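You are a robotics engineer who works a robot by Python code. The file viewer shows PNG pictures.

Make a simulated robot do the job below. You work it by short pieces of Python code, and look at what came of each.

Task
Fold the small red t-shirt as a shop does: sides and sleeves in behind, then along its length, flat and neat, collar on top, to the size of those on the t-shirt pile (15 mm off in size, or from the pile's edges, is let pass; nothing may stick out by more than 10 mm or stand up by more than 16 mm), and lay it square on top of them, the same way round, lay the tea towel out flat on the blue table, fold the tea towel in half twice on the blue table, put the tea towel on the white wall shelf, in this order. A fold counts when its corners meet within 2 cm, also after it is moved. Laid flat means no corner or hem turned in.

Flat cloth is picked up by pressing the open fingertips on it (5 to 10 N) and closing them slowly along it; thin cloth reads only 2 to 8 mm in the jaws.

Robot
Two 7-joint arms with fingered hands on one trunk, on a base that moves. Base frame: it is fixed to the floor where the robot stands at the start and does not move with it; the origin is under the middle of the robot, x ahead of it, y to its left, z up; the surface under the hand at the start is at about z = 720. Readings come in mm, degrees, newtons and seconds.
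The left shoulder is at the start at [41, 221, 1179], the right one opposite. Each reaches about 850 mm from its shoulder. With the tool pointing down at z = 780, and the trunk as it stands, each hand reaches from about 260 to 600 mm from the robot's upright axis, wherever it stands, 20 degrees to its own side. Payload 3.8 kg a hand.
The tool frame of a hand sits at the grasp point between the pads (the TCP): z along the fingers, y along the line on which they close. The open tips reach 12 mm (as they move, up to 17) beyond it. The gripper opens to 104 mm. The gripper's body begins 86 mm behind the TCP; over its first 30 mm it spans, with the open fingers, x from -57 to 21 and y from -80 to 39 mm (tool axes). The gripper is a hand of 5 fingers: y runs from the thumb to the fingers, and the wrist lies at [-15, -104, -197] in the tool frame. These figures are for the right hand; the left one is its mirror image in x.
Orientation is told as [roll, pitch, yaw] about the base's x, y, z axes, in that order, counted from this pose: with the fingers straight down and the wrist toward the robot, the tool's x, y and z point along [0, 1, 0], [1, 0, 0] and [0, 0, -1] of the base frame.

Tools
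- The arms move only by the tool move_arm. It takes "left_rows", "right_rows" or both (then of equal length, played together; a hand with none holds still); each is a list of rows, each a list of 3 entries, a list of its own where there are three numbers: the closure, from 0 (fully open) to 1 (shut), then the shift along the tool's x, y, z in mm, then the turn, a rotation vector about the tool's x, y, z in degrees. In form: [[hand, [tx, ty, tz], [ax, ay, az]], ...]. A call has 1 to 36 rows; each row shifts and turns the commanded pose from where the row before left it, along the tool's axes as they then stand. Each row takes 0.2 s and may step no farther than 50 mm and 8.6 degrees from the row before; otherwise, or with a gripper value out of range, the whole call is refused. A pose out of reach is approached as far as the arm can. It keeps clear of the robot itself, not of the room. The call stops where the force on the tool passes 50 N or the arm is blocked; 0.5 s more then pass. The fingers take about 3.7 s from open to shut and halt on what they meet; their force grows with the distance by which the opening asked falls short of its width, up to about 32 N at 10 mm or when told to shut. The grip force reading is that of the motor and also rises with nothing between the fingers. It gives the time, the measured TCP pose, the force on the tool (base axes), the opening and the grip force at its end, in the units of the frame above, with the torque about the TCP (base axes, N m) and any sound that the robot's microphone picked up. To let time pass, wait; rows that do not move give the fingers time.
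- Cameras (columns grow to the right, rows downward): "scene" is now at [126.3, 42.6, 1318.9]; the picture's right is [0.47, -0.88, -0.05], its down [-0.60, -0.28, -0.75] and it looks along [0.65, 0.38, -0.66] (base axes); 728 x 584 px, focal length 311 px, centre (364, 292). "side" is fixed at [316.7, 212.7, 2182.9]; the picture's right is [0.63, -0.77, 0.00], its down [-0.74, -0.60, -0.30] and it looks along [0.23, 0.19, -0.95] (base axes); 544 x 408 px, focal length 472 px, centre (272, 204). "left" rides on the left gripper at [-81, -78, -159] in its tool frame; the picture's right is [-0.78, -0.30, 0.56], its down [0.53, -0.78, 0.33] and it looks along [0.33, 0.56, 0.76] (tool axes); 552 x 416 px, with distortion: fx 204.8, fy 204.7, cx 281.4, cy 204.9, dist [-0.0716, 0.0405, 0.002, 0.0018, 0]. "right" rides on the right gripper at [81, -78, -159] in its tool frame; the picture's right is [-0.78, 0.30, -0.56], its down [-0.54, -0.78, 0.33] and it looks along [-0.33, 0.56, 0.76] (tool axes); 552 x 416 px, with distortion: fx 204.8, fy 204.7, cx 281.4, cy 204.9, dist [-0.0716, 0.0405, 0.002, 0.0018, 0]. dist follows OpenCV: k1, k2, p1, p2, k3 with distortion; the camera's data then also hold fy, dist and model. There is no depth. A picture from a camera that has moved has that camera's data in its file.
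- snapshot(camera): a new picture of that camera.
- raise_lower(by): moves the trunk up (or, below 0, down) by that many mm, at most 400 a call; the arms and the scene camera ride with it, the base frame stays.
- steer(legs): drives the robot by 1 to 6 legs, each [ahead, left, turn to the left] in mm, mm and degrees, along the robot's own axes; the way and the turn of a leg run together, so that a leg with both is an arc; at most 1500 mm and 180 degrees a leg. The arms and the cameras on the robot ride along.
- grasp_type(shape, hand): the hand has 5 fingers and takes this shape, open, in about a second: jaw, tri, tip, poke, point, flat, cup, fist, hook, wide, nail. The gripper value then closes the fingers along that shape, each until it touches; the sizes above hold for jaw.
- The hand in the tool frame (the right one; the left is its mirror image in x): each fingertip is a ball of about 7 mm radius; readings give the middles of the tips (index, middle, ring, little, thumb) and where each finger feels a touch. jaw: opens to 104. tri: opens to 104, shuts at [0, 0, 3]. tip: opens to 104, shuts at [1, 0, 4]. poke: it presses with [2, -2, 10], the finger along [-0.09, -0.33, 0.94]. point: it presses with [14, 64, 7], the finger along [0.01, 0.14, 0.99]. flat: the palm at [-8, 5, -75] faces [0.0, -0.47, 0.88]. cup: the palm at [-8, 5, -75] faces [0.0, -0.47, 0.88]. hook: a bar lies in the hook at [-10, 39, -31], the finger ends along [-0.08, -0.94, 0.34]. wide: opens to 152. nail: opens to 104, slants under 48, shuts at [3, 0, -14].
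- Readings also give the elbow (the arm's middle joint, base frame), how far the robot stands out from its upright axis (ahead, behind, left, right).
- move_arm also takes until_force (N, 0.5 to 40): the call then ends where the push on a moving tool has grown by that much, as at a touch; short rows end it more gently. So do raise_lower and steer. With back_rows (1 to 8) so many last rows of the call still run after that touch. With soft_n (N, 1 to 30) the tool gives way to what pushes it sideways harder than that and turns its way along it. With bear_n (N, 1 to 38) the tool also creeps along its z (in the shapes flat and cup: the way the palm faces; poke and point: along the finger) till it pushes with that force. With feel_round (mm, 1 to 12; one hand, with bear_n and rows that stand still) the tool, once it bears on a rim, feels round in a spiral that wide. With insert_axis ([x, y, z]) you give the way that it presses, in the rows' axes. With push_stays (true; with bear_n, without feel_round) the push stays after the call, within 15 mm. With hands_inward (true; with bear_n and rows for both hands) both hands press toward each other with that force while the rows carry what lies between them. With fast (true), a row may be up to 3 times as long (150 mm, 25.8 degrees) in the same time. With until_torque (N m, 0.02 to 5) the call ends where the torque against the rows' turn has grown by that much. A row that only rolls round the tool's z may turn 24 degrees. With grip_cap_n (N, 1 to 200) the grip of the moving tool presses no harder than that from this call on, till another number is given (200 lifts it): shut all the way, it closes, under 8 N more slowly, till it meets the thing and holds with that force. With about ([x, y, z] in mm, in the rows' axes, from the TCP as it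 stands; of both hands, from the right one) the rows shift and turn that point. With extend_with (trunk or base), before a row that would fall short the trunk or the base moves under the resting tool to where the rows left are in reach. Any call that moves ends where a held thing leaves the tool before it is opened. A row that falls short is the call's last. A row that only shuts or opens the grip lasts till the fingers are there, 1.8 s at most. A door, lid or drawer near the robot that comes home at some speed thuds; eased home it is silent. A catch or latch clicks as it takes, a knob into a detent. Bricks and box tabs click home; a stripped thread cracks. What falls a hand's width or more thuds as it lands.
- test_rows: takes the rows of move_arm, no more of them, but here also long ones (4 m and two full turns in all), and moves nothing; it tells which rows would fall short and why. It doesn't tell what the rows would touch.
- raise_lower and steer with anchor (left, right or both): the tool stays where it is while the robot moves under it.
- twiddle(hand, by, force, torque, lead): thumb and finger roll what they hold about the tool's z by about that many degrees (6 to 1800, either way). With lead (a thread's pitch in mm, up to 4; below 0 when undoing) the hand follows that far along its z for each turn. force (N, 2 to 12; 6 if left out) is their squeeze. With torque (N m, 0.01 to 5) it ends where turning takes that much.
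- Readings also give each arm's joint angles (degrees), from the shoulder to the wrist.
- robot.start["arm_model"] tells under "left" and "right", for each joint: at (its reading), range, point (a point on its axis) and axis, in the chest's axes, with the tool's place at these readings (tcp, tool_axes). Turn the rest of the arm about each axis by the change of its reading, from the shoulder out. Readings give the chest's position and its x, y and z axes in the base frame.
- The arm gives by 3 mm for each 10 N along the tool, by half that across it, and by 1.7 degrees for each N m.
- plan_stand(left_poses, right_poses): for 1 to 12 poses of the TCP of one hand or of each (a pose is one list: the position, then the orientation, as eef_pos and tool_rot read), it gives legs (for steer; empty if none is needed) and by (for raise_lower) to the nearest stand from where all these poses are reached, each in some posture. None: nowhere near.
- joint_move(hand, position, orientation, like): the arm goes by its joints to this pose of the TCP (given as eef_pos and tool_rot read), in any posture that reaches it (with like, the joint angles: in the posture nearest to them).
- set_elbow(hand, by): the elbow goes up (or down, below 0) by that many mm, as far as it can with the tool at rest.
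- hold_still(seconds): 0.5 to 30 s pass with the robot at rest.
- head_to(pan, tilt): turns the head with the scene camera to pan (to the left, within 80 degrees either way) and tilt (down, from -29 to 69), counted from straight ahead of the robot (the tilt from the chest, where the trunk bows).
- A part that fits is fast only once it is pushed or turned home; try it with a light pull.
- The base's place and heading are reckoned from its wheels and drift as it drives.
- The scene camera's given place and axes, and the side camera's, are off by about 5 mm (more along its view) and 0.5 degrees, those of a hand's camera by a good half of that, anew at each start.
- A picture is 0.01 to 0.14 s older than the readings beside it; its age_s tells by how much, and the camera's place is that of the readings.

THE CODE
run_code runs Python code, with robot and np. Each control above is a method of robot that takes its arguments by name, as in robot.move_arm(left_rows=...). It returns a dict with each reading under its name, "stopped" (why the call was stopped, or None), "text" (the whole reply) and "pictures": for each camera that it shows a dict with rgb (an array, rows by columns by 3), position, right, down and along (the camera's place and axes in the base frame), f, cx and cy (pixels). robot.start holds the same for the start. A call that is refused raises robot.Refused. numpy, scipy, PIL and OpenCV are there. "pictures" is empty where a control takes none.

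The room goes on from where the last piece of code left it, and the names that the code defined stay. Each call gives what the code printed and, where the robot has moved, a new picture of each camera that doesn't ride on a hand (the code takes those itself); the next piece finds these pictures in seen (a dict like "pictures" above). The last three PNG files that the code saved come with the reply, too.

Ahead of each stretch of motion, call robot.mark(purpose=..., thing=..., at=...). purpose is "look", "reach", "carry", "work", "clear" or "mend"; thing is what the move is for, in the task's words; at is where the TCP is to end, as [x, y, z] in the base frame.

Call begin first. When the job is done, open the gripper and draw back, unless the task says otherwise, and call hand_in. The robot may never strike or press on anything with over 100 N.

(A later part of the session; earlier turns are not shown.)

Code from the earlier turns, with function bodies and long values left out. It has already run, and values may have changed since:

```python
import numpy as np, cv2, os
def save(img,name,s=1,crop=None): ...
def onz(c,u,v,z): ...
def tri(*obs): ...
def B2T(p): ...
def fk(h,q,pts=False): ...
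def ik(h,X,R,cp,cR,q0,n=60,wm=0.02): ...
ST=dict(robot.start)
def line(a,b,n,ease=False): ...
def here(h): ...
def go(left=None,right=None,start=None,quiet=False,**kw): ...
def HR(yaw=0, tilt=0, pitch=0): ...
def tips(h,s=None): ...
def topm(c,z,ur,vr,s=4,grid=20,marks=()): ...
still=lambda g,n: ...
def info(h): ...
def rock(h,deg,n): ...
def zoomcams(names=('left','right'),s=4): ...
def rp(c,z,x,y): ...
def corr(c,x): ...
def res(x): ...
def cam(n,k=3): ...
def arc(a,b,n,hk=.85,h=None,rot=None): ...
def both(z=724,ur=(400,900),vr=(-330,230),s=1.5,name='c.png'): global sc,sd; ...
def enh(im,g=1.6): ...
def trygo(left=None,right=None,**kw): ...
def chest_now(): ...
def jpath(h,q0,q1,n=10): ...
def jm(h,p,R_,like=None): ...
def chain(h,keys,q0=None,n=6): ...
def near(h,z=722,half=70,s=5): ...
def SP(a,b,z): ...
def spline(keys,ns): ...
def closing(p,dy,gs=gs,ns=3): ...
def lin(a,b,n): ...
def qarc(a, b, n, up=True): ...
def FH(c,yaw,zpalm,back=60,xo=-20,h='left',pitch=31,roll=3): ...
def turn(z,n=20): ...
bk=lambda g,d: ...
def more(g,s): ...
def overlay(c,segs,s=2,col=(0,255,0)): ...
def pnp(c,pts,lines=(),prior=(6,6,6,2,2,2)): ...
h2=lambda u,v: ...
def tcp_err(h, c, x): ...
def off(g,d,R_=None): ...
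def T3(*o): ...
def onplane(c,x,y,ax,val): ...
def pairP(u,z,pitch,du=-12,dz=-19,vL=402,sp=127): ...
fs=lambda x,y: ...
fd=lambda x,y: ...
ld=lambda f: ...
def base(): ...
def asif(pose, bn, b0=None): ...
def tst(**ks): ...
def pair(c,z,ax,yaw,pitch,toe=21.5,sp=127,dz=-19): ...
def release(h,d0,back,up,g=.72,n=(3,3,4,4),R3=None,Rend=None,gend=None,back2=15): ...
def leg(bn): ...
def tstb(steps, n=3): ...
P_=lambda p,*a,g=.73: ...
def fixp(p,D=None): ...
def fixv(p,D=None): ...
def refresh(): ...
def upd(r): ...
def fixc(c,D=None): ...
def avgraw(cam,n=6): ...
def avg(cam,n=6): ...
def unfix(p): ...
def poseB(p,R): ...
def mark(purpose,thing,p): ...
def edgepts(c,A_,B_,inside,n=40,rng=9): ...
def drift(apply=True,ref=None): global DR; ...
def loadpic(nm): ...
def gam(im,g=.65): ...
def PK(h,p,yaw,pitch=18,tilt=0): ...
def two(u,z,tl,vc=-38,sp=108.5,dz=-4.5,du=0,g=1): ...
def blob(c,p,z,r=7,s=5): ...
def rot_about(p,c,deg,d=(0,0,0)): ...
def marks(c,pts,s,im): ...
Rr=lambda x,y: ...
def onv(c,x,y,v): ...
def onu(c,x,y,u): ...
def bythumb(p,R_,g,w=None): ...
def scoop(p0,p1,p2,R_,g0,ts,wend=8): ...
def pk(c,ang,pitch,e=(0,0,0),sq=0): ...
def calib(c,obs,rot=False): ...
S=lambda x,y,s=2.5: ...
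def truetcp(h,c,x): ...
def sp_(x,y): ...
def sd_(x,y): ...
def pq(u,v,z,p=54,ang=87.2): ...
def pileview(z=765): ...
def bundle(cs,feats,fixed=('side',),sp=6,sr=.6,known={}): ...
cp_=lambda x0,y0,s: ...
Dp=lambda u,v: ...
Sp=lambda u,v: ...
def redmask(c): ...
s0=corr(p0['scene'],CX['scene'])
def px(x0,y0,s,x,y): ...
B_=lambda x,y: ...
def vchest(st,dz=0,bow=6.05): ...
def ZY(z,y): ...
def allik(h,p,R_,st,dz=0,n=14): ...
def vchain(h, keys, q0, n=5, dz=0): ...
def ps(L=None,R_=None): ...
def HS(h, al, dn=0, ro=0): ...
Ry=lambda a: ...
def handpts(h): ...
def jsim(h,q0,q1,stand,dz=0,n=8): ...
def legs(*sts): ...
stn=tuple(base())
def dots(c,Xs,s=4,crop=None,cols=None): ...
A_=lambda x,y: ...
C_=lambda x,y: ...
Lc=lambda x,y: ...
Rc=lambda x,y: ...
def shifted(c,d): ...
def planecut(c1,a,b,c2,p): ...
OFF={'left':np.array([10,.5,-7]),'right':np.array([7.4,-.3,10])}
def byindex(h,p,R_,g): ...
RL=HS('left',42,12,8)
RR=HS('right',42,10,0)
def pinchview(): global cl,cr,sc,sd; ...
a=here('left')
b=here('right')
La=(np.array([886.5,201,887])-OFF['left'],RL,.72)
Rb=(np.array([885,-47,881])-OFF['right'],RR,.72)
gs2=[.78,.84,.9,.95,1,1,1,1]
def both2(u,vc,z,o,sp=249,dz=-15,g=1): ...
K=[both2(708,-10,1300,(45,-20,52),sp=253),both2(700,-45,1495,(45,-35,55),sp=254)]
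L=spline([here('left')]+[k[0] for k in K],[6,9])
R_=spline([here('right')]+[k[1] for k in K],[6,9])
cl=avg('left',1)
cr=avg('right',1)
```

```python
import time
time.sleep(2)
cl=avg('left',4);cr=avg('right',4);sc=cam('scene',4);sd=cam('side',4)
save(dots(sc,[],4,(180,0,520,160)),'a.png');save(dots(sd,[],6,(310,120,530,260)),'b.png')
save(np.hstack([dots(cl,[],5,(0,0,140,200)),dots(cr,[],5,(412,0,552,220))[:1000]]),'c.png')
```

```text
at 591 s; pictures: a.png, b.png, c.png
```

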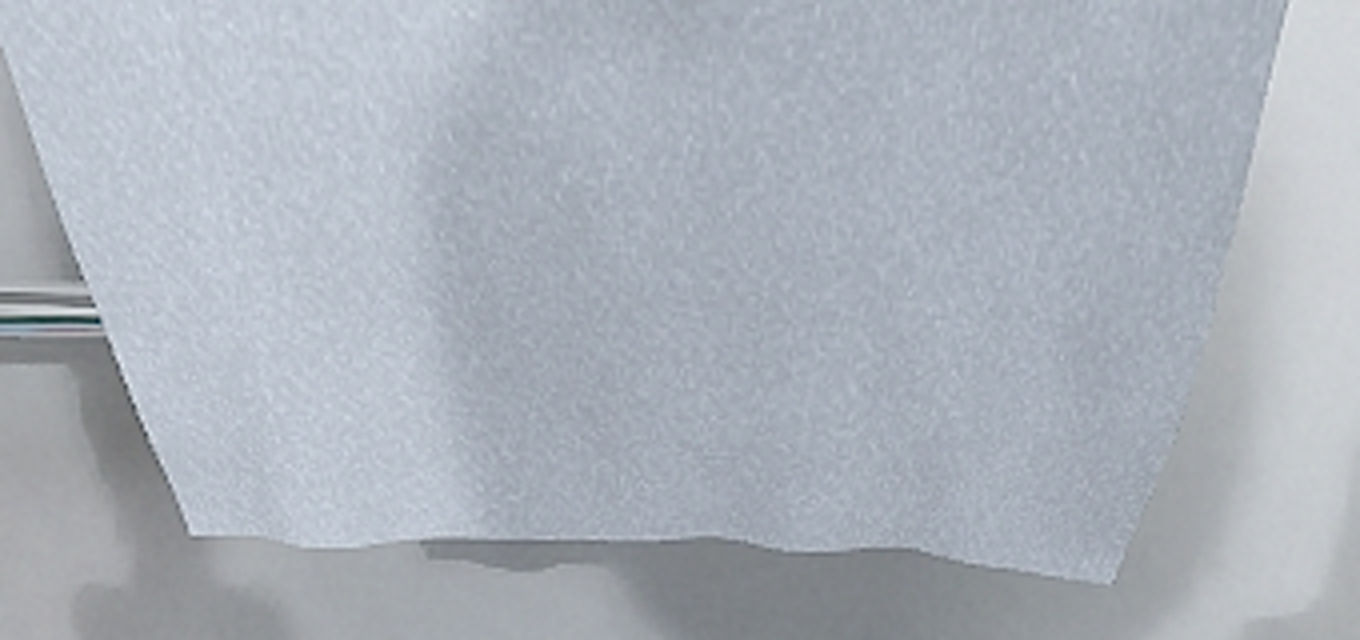

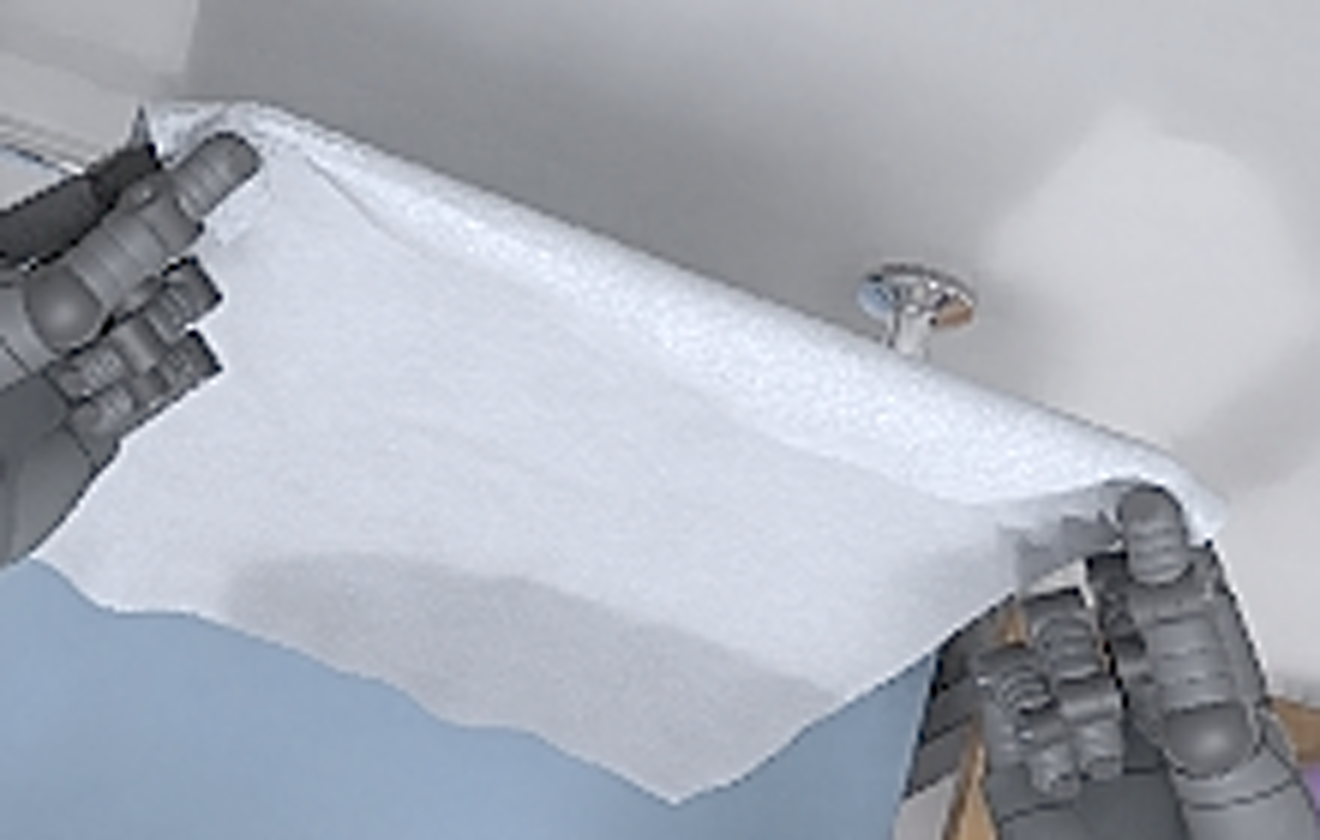

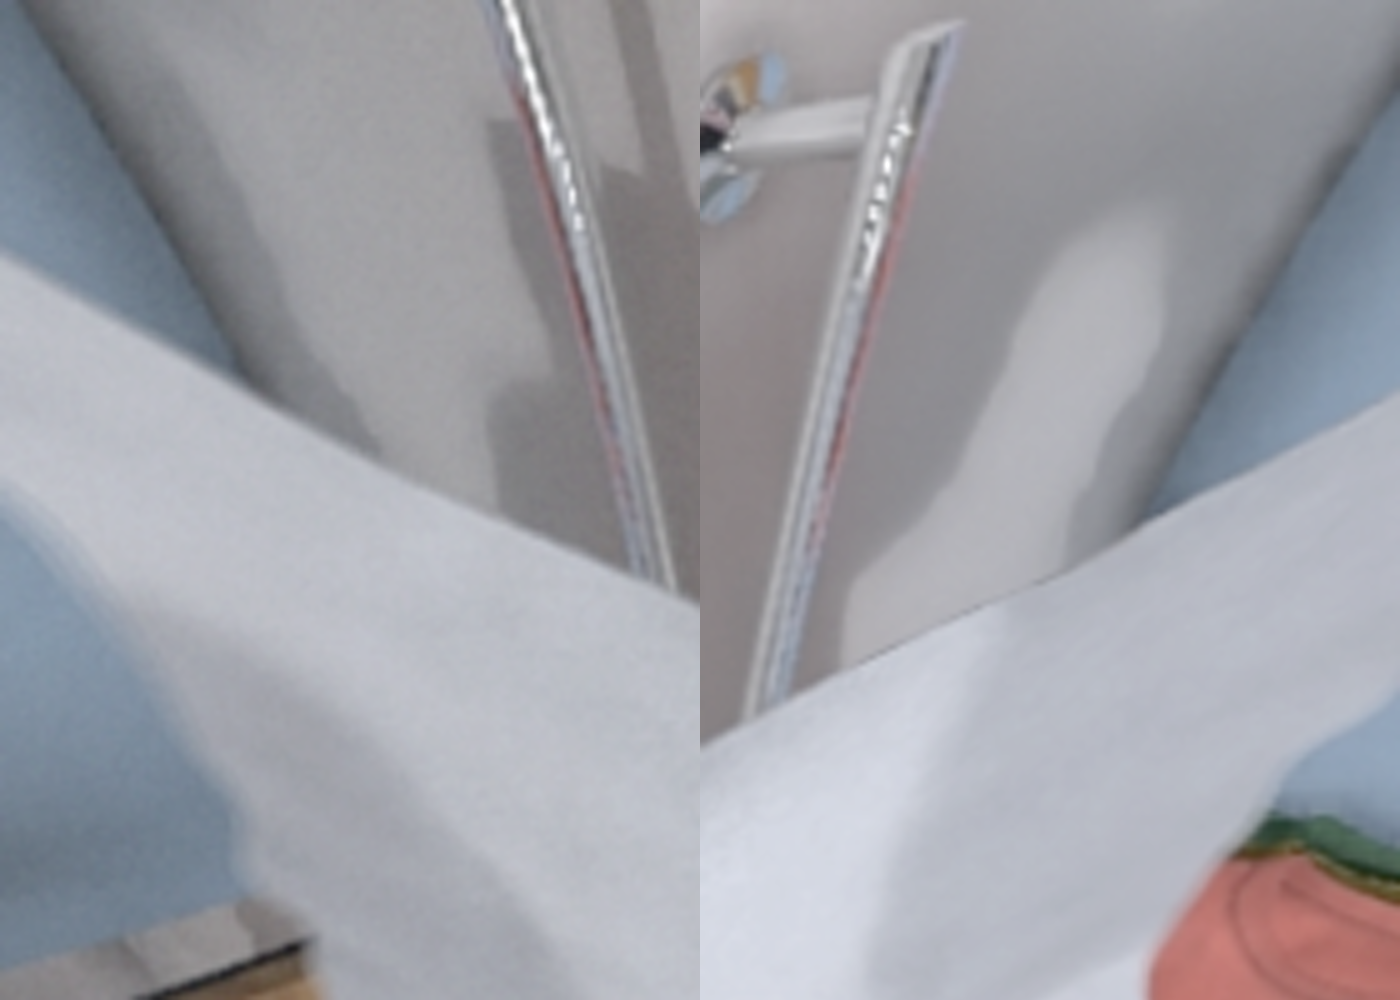

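```python
X,e=tri((sc,*px(180,0,4,1113,584)),(sd,*px(310,120,6,675,803)));print(B2T(X).round(1),e)
for u in (700,710,720,730): print(u,onu(sc,*px(180,0,4,190,535),u).round(),onu(sc,*px(180,0,4,650,540),u).round(),onu(sc,*px(180,0,4,1113,584),u).round())
print(B2T(onz(sd,*px(310,120,6,230,160),1500)).round(),B2T(onz(sd,*px(310,120,6,1148,515),1500)).round(),tips('left')[4].round(),tips('right')[4].round())
```

```text
[ 709.2 -175.9 1077. ] [2.1, 2.1]
700 [ 700.   99. 1095.] [ 700.  -36. 1095.] [ 700. -175. 1083.]
710 [ 710.  104. 1090.] [ 710.  -35. 1089.] [ 710. -178. 1077.]
720 [ 720.  108. 1084.] [ 720.  -35. 1084.] [ 720. -181. 1071.]
730 [ 730.  113. 1079.] [ 730.  -34. 1078.] [ 730. -185. 1065.]
[ 711.   83. 1500.] [ 694. -168. 1500.] [ 699.   82. 1507.] [ 697. -171. 1489.]
at 591 s; pictures: none, as the robot has not moved
```

```python
KK=[both2(770,-60,1300,(45,-15,60),sp=252,dz=-6),both2(876,-60,1152,(48,0,65),sp=252,dz=-8),both2(838,-60,1116,(47,2,67),sp=252,dz=-8),both2(770,-60,1056,(46,6,71),sp=252,dz=-8),both2(680,-60,972,(45,10,76),sp=252,dz=-8),both2(590,-60,880,(45,15,82),sp=252,dz=-8),both2(500,-60,785,(45,22,88),sp=252,dz=-8),both2(462,-60,748,(45,25,90),sp=252,dz=-8)]
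for ub in (90,120,150):
    s_=(ub,-63,0)
    print(ub,tstb([(s_,here('left'),here('right'))]+[(s_,)+k for k in KK],3))
vchain('right',[((110,-63,0),k[1][0],k[1][1]) for k in KK],ST['right_joint angles'])
```

```text
90 every row is in reach
120 every row is in reach
150 every row is in reach
   r [ 772. -186. 1297.] [ 62.   0.   1.  99.  26. -85. 138.] err 0 margin 23 elb [ 409. -286. 1042.] wr [ 576. -290. 1326.]
   r [ 878. -186. 1148.] [ 65.  -0.  -1.  69.  21. -74. 131.] err 0 margin 23 elb [ 416. -281. 1057.] wr [ 693. -275. 1236.]
   r [ 840. -186. 1112.] [ 56.  -0.  -1.  81.  21. -80. 132.] err 0 margin 23 elb [ 393. -283. 1017.] wr [ 661. -278. 1209.]
   r [ 772. -186. 1052.] [ 42.   0.  -1.  98.  22. -87. 135.] err 0 margin 23 elb [ 346. -286.  963.] wr [ 604. -281. 1166.]
   r [ 682. -186.  968.] [ 22.   1.  -1. 114.  23. -90. 136.] err 0 margin 24 elb [ 259. -288.  909.] wr [ 528. -283. 1098.]
   r [ 592. -186.  876.] [  1.  -0.  -0. 125.  22. -87. 136.] err 0 margin 19 elb [ 155. -283.  888.] wr [ 455. -281. 1025.]
   r [ 502. -186.  781.] [-17.  -2.  -1. 127.  19. -80. 134.] err 0 margin 17 elb [  61. -275.  903.] wr [ 387. -275.  951.]
   r [ 464. -186.  744.] [-24.  -2.  -2. 127.  17. -77. 134.] err 0 margin 17 elb [  29. -273.  915.] wr [ 358. -271.  922.]
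at 591 s; pictures: scene, side
```

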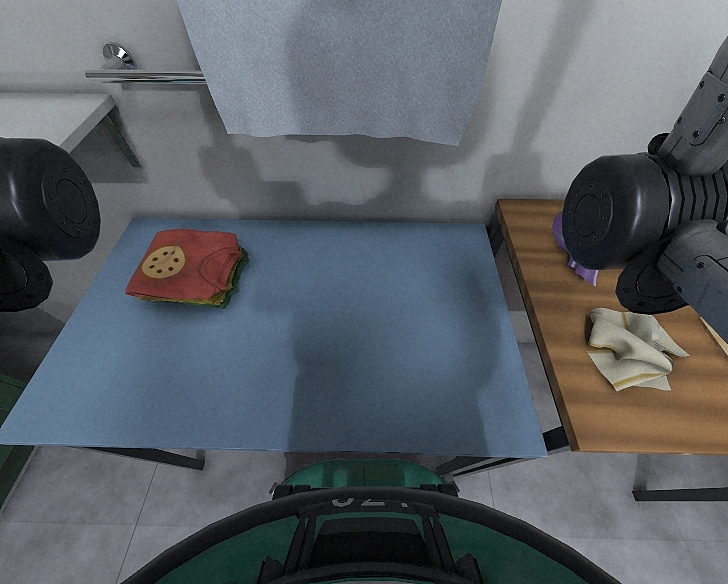

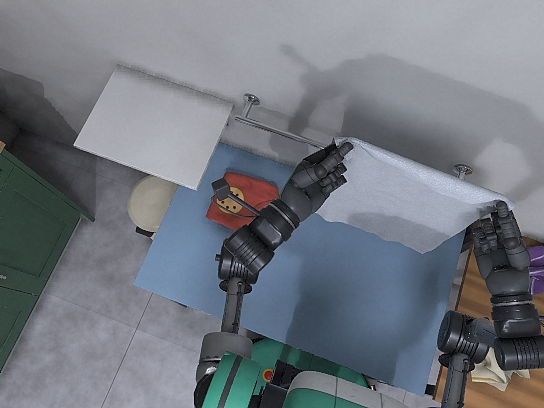

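```python
for al in (45,35,25):
    K2=KK[:4]+[both2(680,-60,972,((45+al)/2,10,76),sp=252,dz=-8),both2(590,-60,880,(al,15,82),sp=252,dz=-8),both2(500,-60,785,(al,22,88),sp=252,dz=-8),both2(455,-60,748,(al,25,90),sp=252,dz=-8)]
    print(al,tst(left=[k[0] for k in K2],right=[k[1] for k in K2]))
    vchain('right',[(stn,k[1][0],k[1][1]) for k in K2[3:]],[30,0,0,115,22,-90,137])
```

```text
45 left hand would fall short: row 24, 25, 26, 27, 28 (row 24: joint 4 at its end (1 is at the shoulder); short by 22.0 mm and 1.0 degrees; another posture of the arm reaches the last pose; with extend_with the robot looks for a place from which the rows are in reach)
right hand would fall short: row 25 (row 25: joint 4 at its end (1 is at the shoulder); short by 33.0 mm and 2.0 degrees; another posture of the arm reach
   r [ 772. -186. 1052.] [ 26.   1.  -0. 124.  22. -97. 140.] err 0 margin 18 elb [ 388. -290.  918.] wr [ 604. -281. 1166.]
   r [ 682. -186.  968.] [  3.   1.   0. 138.  23. -94. 139.] err 0 margin 6 elb [ 275. -291.  889.] wr [ 528. -283. 1098.]
   r [ 592. -186.  876.] [-23.  -1.  -0. 143.  21. -83. 135.] err 11 margin 1 elb [ 146. -285.  912.] wr [ 457. -281. 1019.]
   r [ 502. -186.  781.] [-43.  -1.  -2. 141.  19. -69. 131.] err 14 margin 1 elb [  58. -283.  969.] wr [ 387. -275.  951.]
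   r [ 457. -186.  744.] [-51.  -1.  -3. 139.  18. -62. 131.] err 0 margin 3 elb [  31. -285.  999.] wr [ 351. -271.  922.]
35 every row is in reach
   r [ 772. -186. 1052.] [ 26.   1.  -0. 124.  22. -97. 140.] err 0 margin 18 elb [ 388. -290.  918.] wr [ 604. -281. 1166.]
   r [ 682. -186.  968.] [  4.   6.   2. 136.  31. -94. 138.] err 0 margin 8 elb [ 283. -318.  891.] wr [ 537. -296. 1098.]
   r [ 592. -186.  876.] [-19.   7.   3. 141.  34. -86. 130.] err 0 margin 3 elb [ 167. -327.  907.] wr [ 474. -304. 1025.]
   r [ 502. -186.  781.] [-39.   4.   1. 140.  28. -74. 125.] err 0 margin 3 elb [  75. -310.  955.] wr [ 404. -293.  951.]
   r [ 457. -186.  744.] [-47.   3.  -0. 138.  25. -68. 123.] err 0 margin 5 elb [  45. -307.  984.] wr [ 367. -288.  922.]
25 every row is in reach
   r [ 772. -186. 1052.] [ 26.   1.  -0. 124.  22. -97. 140.] err 0 margin 18 elb [ 388. -290.  918.] wr [ 604. -281. 1166.]
   r [ 682. -186.  968.] [  6.  12.   2. 134.  39. -93. 137.] err 0 margin 10 elb [ 290. -349.  897.] wr [ 548. -308. 1098.]
   r [ 592. -186.  876.] [-15.  20.   4. 137.  47. -85. 129.] err 0 margin 7 elb [ 192. -387.  915.] wr [ 496. -322. 1025.]
   r [ 502. -186.  781.] [-35.  11.   2. 137.  36. -78. 120.] err 0 margin 6 elb [  97. -348.  946.] wr [ 424. -309.  951.]
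   r [ 457. -186.  744.] [-43.   8.   1. 136.  31. -73. 117.] err 0 margin 7 elb [  62. -334.  971.] wr [ 386. -302.  922.]
at 591 s; pictures: scene, side
```

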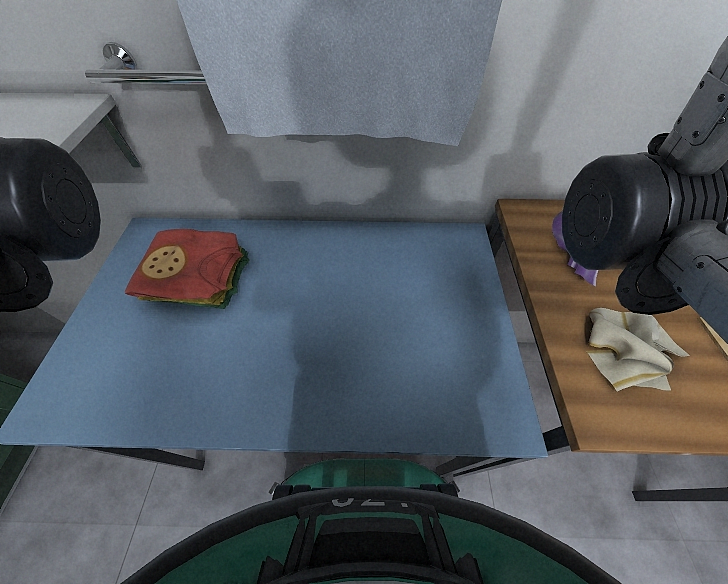

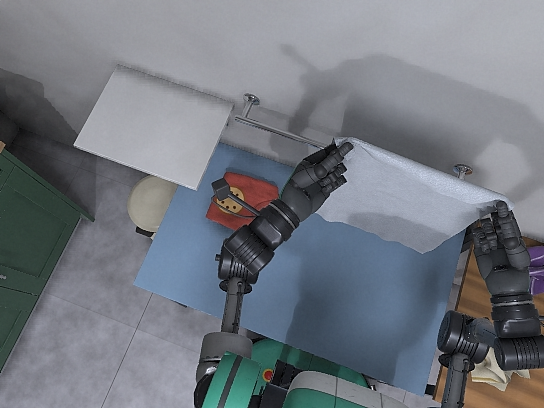

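```python
K=[both2(770,-55,1330,(45,-18,58),sp=253,dz=-9),both2(850,-60,1200,(47,-4,63),sp=252,dz=-8),both2(873,-60,1160,(48,0,65),sp=252,dz=-8)]
L=spline([here('left')]+[k[0] for k in K],[7,6,5]);R_=spline([here('right')]+[k[1] for k in K],[7,6,5])
trygo(L+[L[-1]]*2,R_+[R_[-1]]*2)
time.sleep(1.5)
cl=avg('left',2);cr=avg('right',2);sc=cam('scene',4);sd=cam('side',4)
save(np.hstack([enh(cl['rgb']),enh(cr['rgb'])]),'a.png',1.5);save(dots(sc,[],4,(200,20,520,290)),'b.png');save(dots(sd,[],6,(290,120,470,270)),'c.png')
```

```text
t 595.3 stopped None
  left T [ 871.3   66.6 1162.7] rpyT [-89.4  65.3  48.6] F [ 0.2 -3.4  1.2] w 5.1 gf 32.0 q [ 53.  16. -14. 102.  34. -85. 151.] elb [ 478.  237. 1010.]
  right T [ 874.4 -186.3 1155.3] rpyT [ 89.8  65.  -48.3] F [-0.4  1.   0.2] w 5.1 gf 32.0 q [ 50.  14. -11. 103.  31. -86. 149.] elb [ 482. -348.  999.]
at 596 s; pictures: scene, side, a.png, b.png, c.png
```

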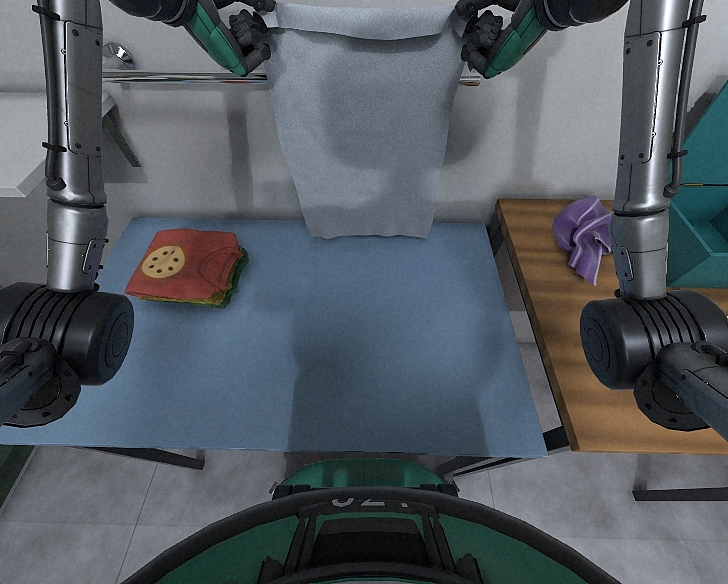

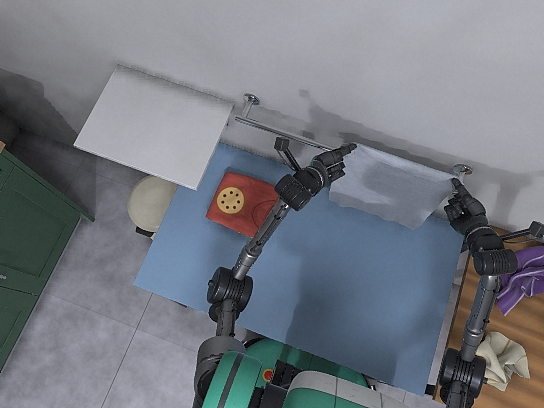

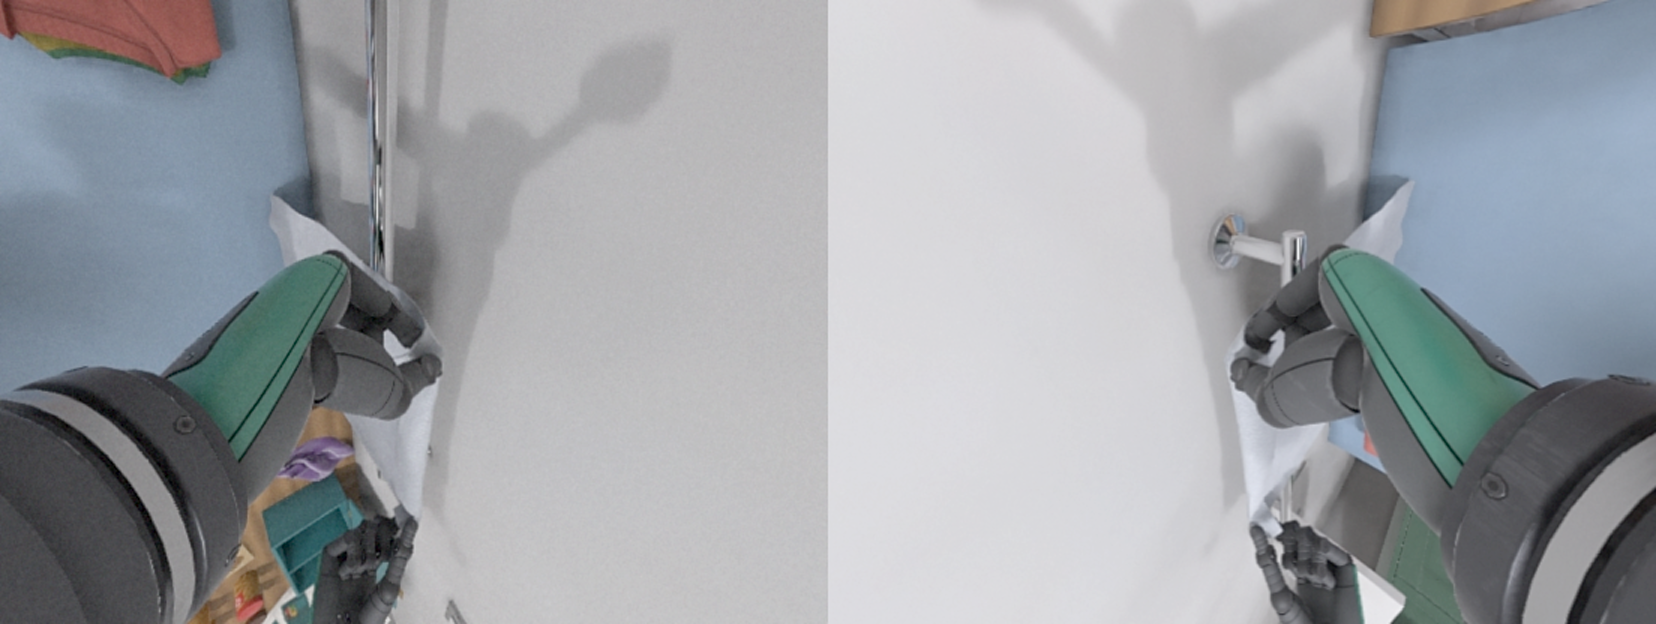

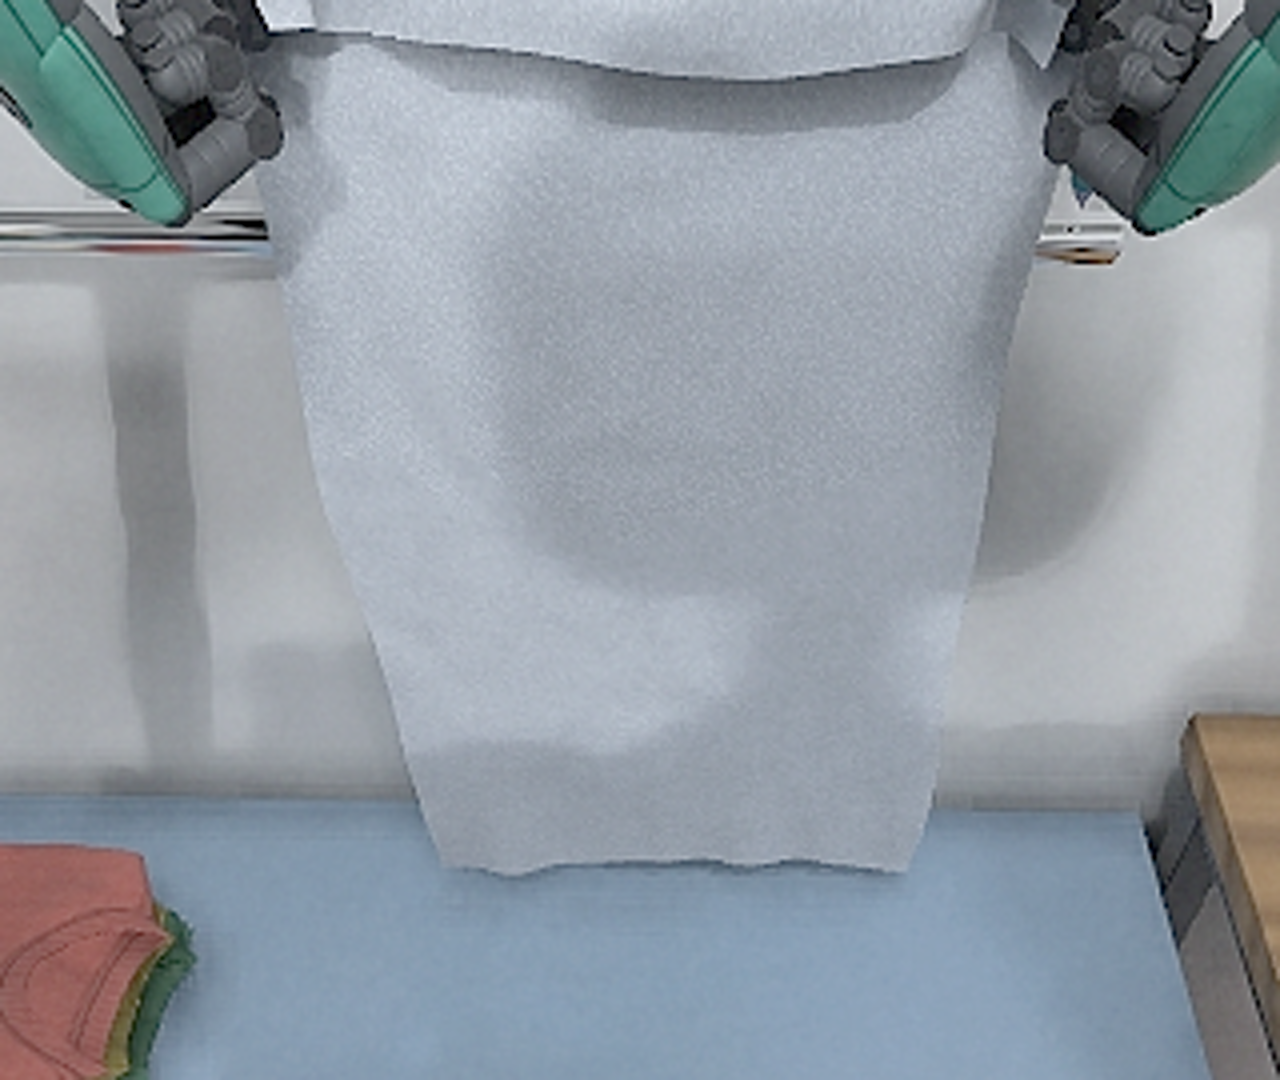

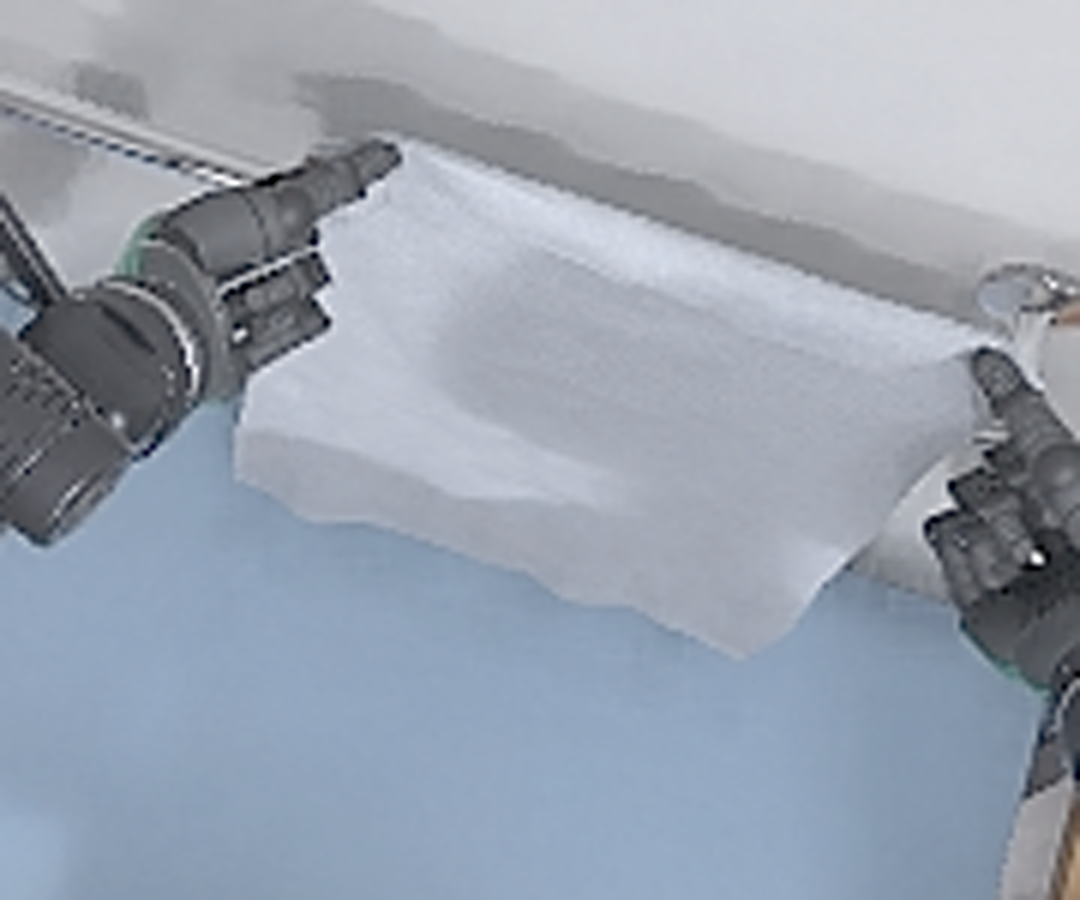

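```python
A_=lambda x,y:(sc,*px(200,20,4,x,y));C_=lambda x,y:(sd,*px(290,120,6,x,y))
for n,o in dict(L=[A_(443,866),C_(236,476)],L3=[A_(443,866),C_(236,476),(cl,272/1.5,194/1.5)],R=[A_(907,873),C_(742,659)],R3=[A_(907,873),C_(742,659),(cr,(1411-828)/1.5,179/1.5)]).items():
    X,e=tri(*o);print(n,B2T(X).round(1),e)
```

```text
L [892.1  73.2 725.8] [0.3, 0.3]
L3 [888.5  72.2 731. ] [0.9, 2.1, 1.5]
R [ 880.6 -212.7  735.3] [1.6, 1.6]
R3 [ 883.1 -215.1  730. ] [1.9, 2.8, 2.5]
at 596 s; pictures: none, as the robot has not moved
```

```python
K=[both2(866,-60,1148,(48,0,65),sp=252,dz=-8),both2(840,-60,1132,(47,1,66),sp=252,dz=-8),both2(788,-60,1082,(45,5,70),sp=252,dz=-8)]
L=spline([here('left')]+[k[0] for k in K],[2,2,4]);R_=spline([here('right')]+[k[1] for k in K],[2,2,4])
mark('work','tea towel',[452,-186,745])
trygo(L,R_)
def look3(cs=(200,60,520,330),cd=(290,130,470,290)):
    global cl,cr,sc,sd
    cl=avg('left',2);cr=avg('right',2);sc=cam('scene',4);sd=cam('side',4)
    save(np.hstack([enh(cl['rgb']),enh(cr['rgb'])]),'a.png',1.5);save(dots(sc,[],4,cs),'b.png');save(dots(sd,[],6,cd),'c.png')
look3()
```

```text
t 598.4 stopped None
  left T [ 787.8   66.4 1085.5] rpyT [-75.8  69.1  58.6] F [ 0.6 -2.9  1.3] w 5.1 gf 32.0 q [ 35.  20. -10. 120.  38. -90. 153.] elb [413. 255. 955.]
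  right T [ 789.8 -186.4 1078.7] rpyT [ 75.8  69.4 -58.3] F [0.  0.6 0. ] w 5.1 gf 32.2 q [ 33.  18.  -8. 120.  35. -91. 152.] elb [ 414. -367.  946.]
at 600 s; pictures: scene, side, a.png, b.png, c.png
```

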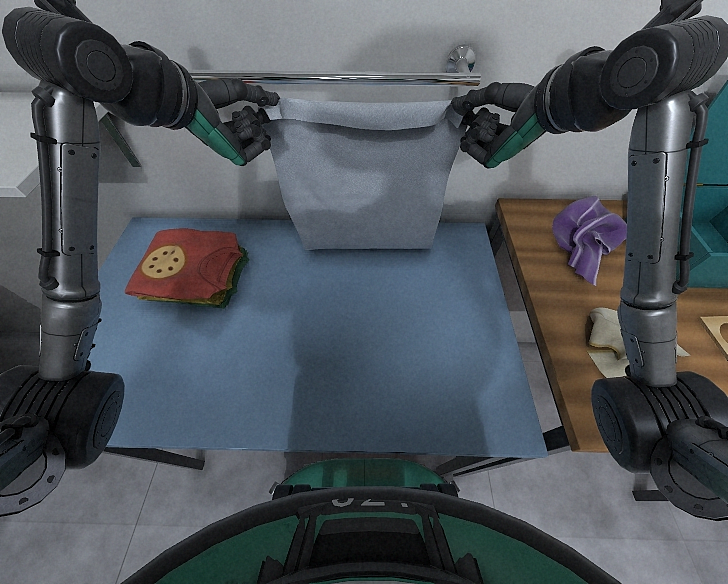

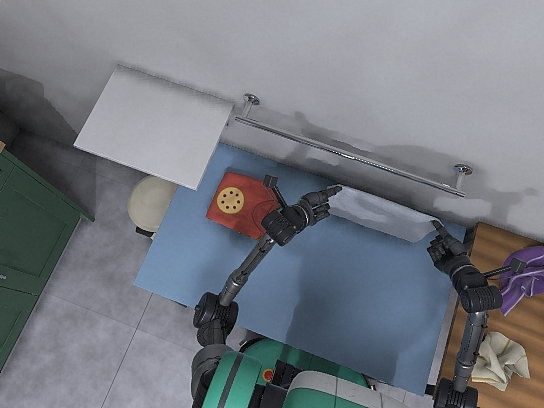

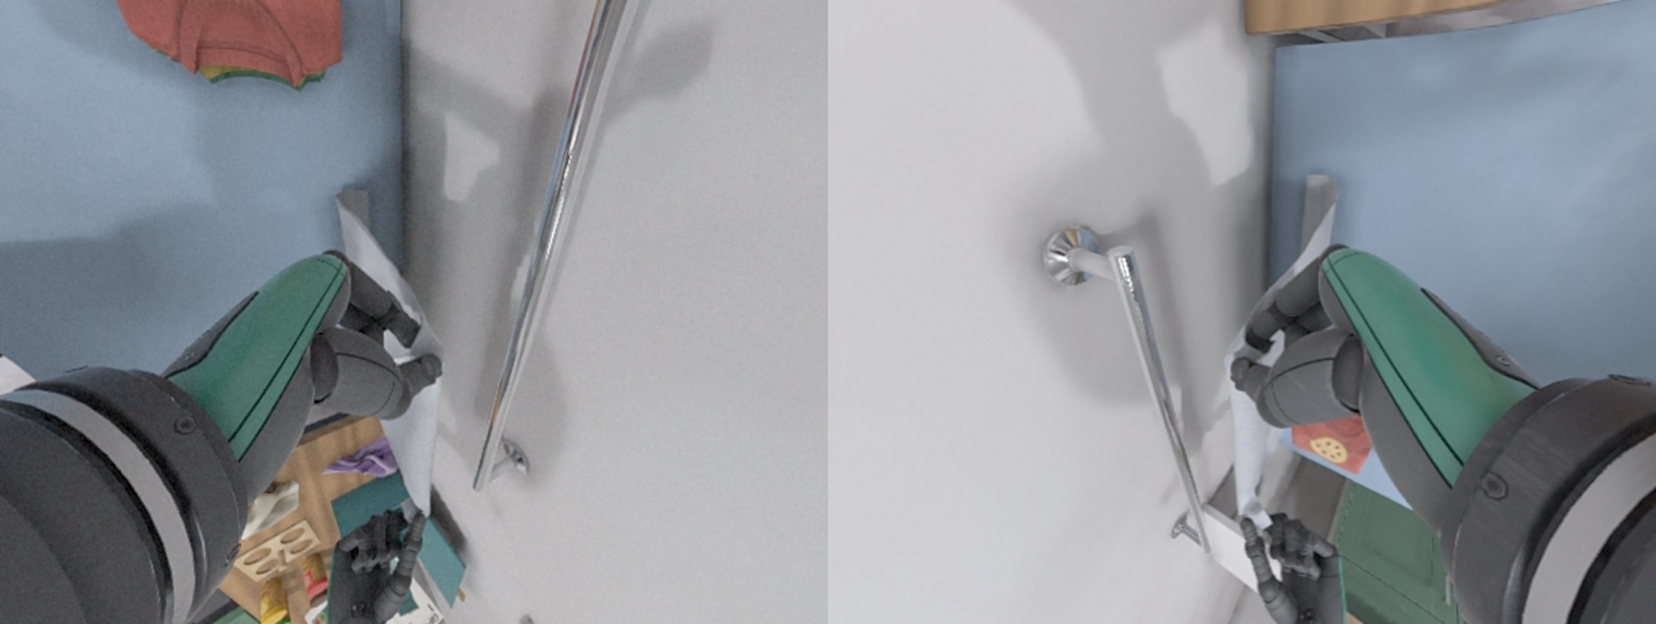

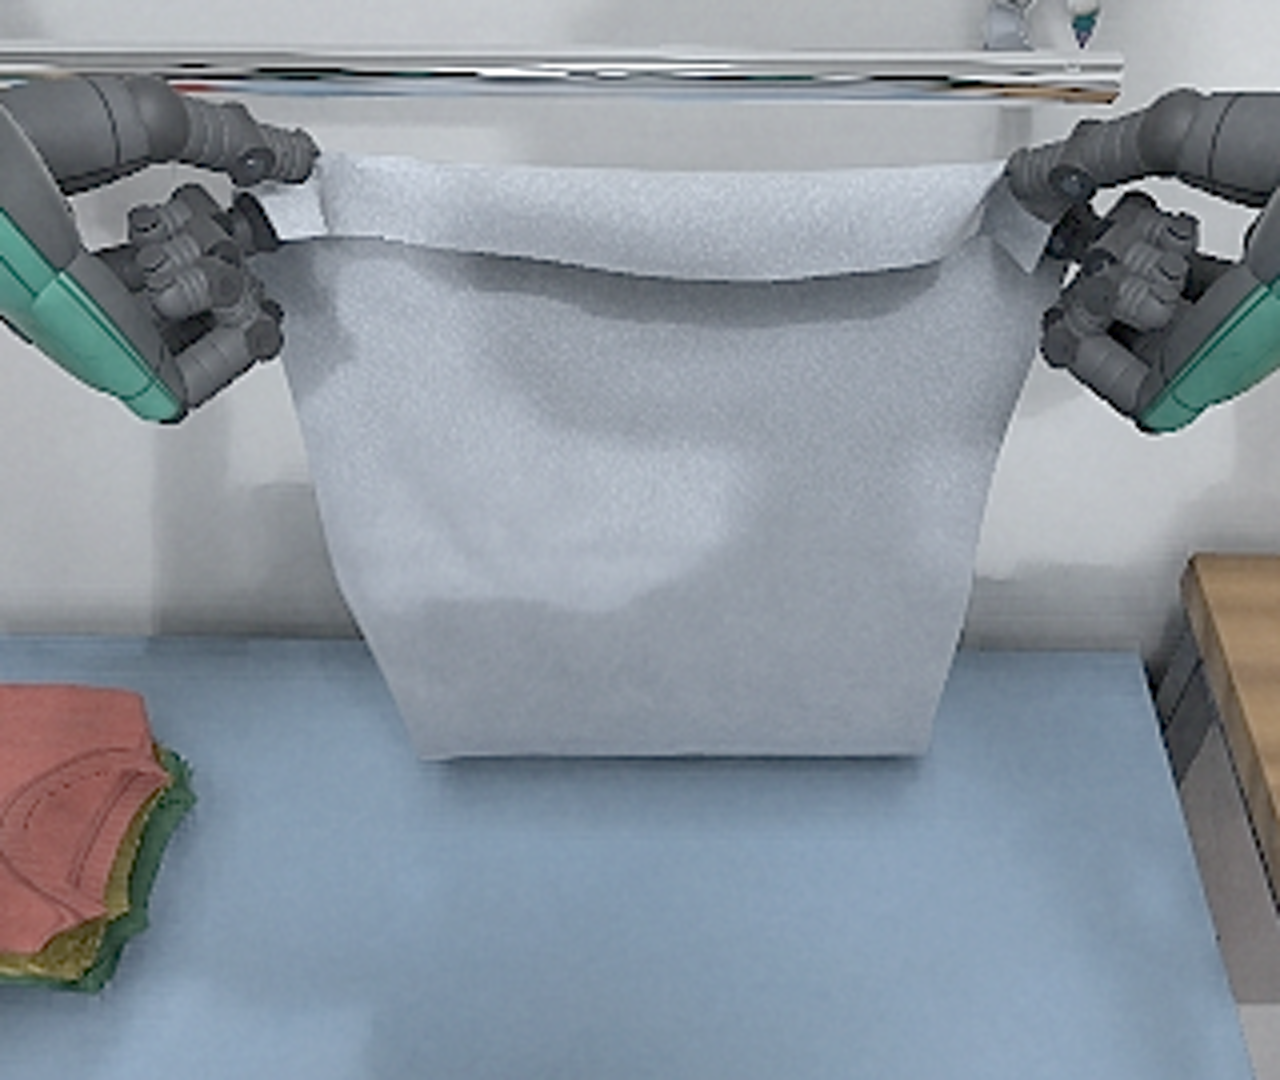

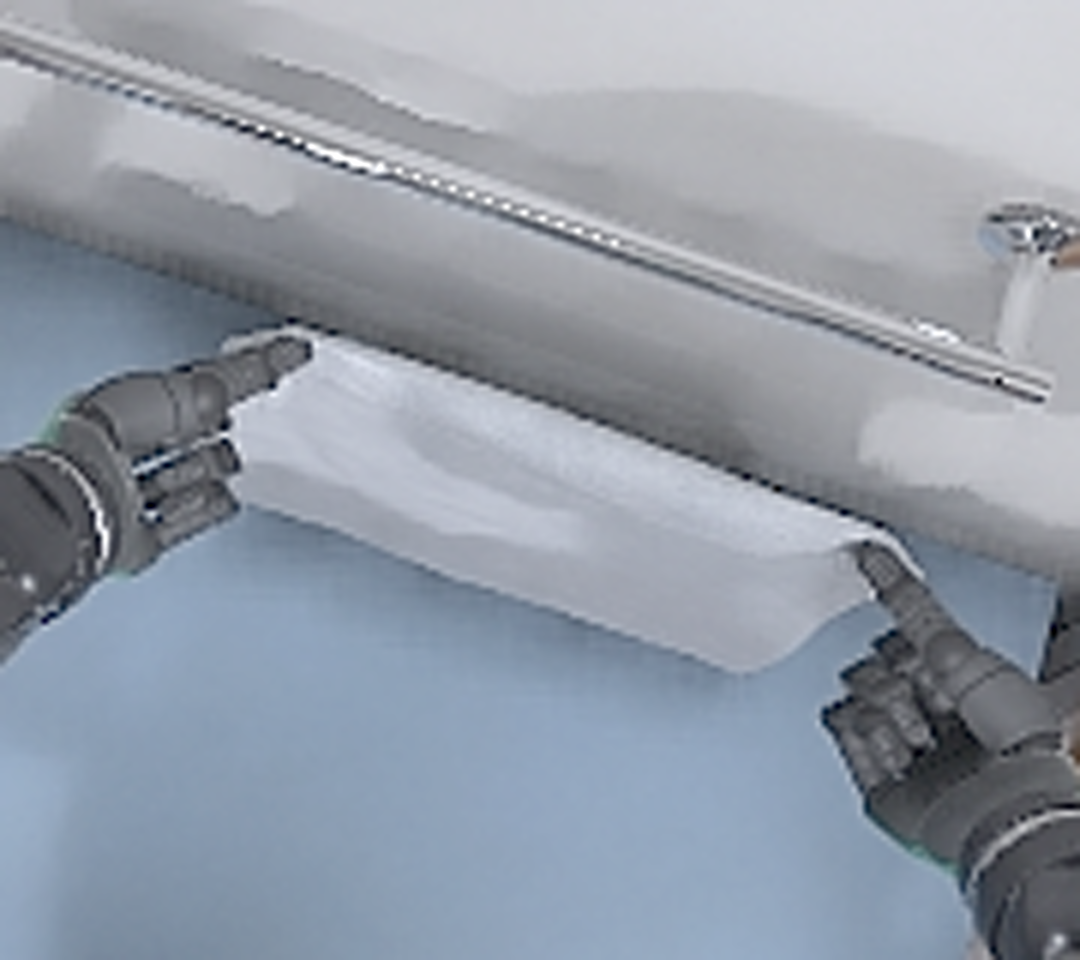

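```python
print(B2T(onz(cl,368/1.5,190/1.5,723)).round(),B2T(onz(cr,(1308-828)/1.5,175/1.5,723)).round())
X,e=tri((s0,1272/2,868/2),(sc,573,450));print(B2T(X).round(),e,B2T(onz(sc,573,450,820)).round(),B2T(onz(sc,497,199,820)).round())
cp,cR=chest_now()
q=np.array(ST['right_joint angles'],float)
K2=[both2(720,-60,1010,(42,8,74),sp=252,dz=-8),both2(660,-60,950,(38,11,77),sp=252,dz=-8),both2(590,-60,876,(32,15,82),sp=252,dz=-8),both2(500,-60,783,(30,22,88),sp=252,dz=-8)]
for k in K2:
    for it in range(4): q,e,a,m=ik('right',k[1][0],k[1][1],cp,cR,q,7)
    x,r,PP,AX=fk('right',q,True);print(q.round(),(cp+cR@PP[3]).round())
```

```text
[893.  76. 723.] [ 888. -221.  723.]
[ 404. -359.  813.] [2.2, 2.2] [ 404. -352.  820.] [ 923. -367.  820.]
[ 15.  20.  -4. 131.  37. -89. 150.] [ 334. -380.  914.]
[ -1.  22.  -2. 137.  39. -84. 146.] [ 259. -392.  909.]
[-18.  23.   1. 139.  42. -78. 138.] [ 179. -402.  926.]
[-37.  22.  -2. 138.  35. -69. 134.] [  99. -398.  964.]
at 600 s; pictures: none, as the robot has not moved
```

```python
K=[both2(720,-62,1012,(42,8,74),sp=252,dz=-8),both2(590,-66,878,(32,15,82),sp=252,dz=-10),both2(478,-68,772,(30,23,90),sp=252,dz=-12)]
L=spline([here('left')]+[k[0] for k in K],[5,7,8]);R_=spline([here('right')]+[k[1] for k in K],[5,7,8])
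trygo(L,R_)
look3((200,210,560,480),(250,190,440,380))
```

```text
t 604.0 stopped None
  left T [477.8  57.9 778.5] rpyT [  0.   66.9 120. ] F [ 0.3 -2.5  0.8] w 4.3 gf 31.9 q [-40.  26.  -3. 140.  35. -68. 137.] elb [ 85. 280. 976.]
  right T [ 478.6 -194.2  765.9] rpyT [   0.    67.1 -120. ] F [-0.1  0.8  0.4] w 4.7 gf 31.8 q [-42.  20.   1. 138.  36. -68. 131.] elb [  77. -388.  977.]
at 605 s; pictures: scene, side, a.png, b.png, c.png
```

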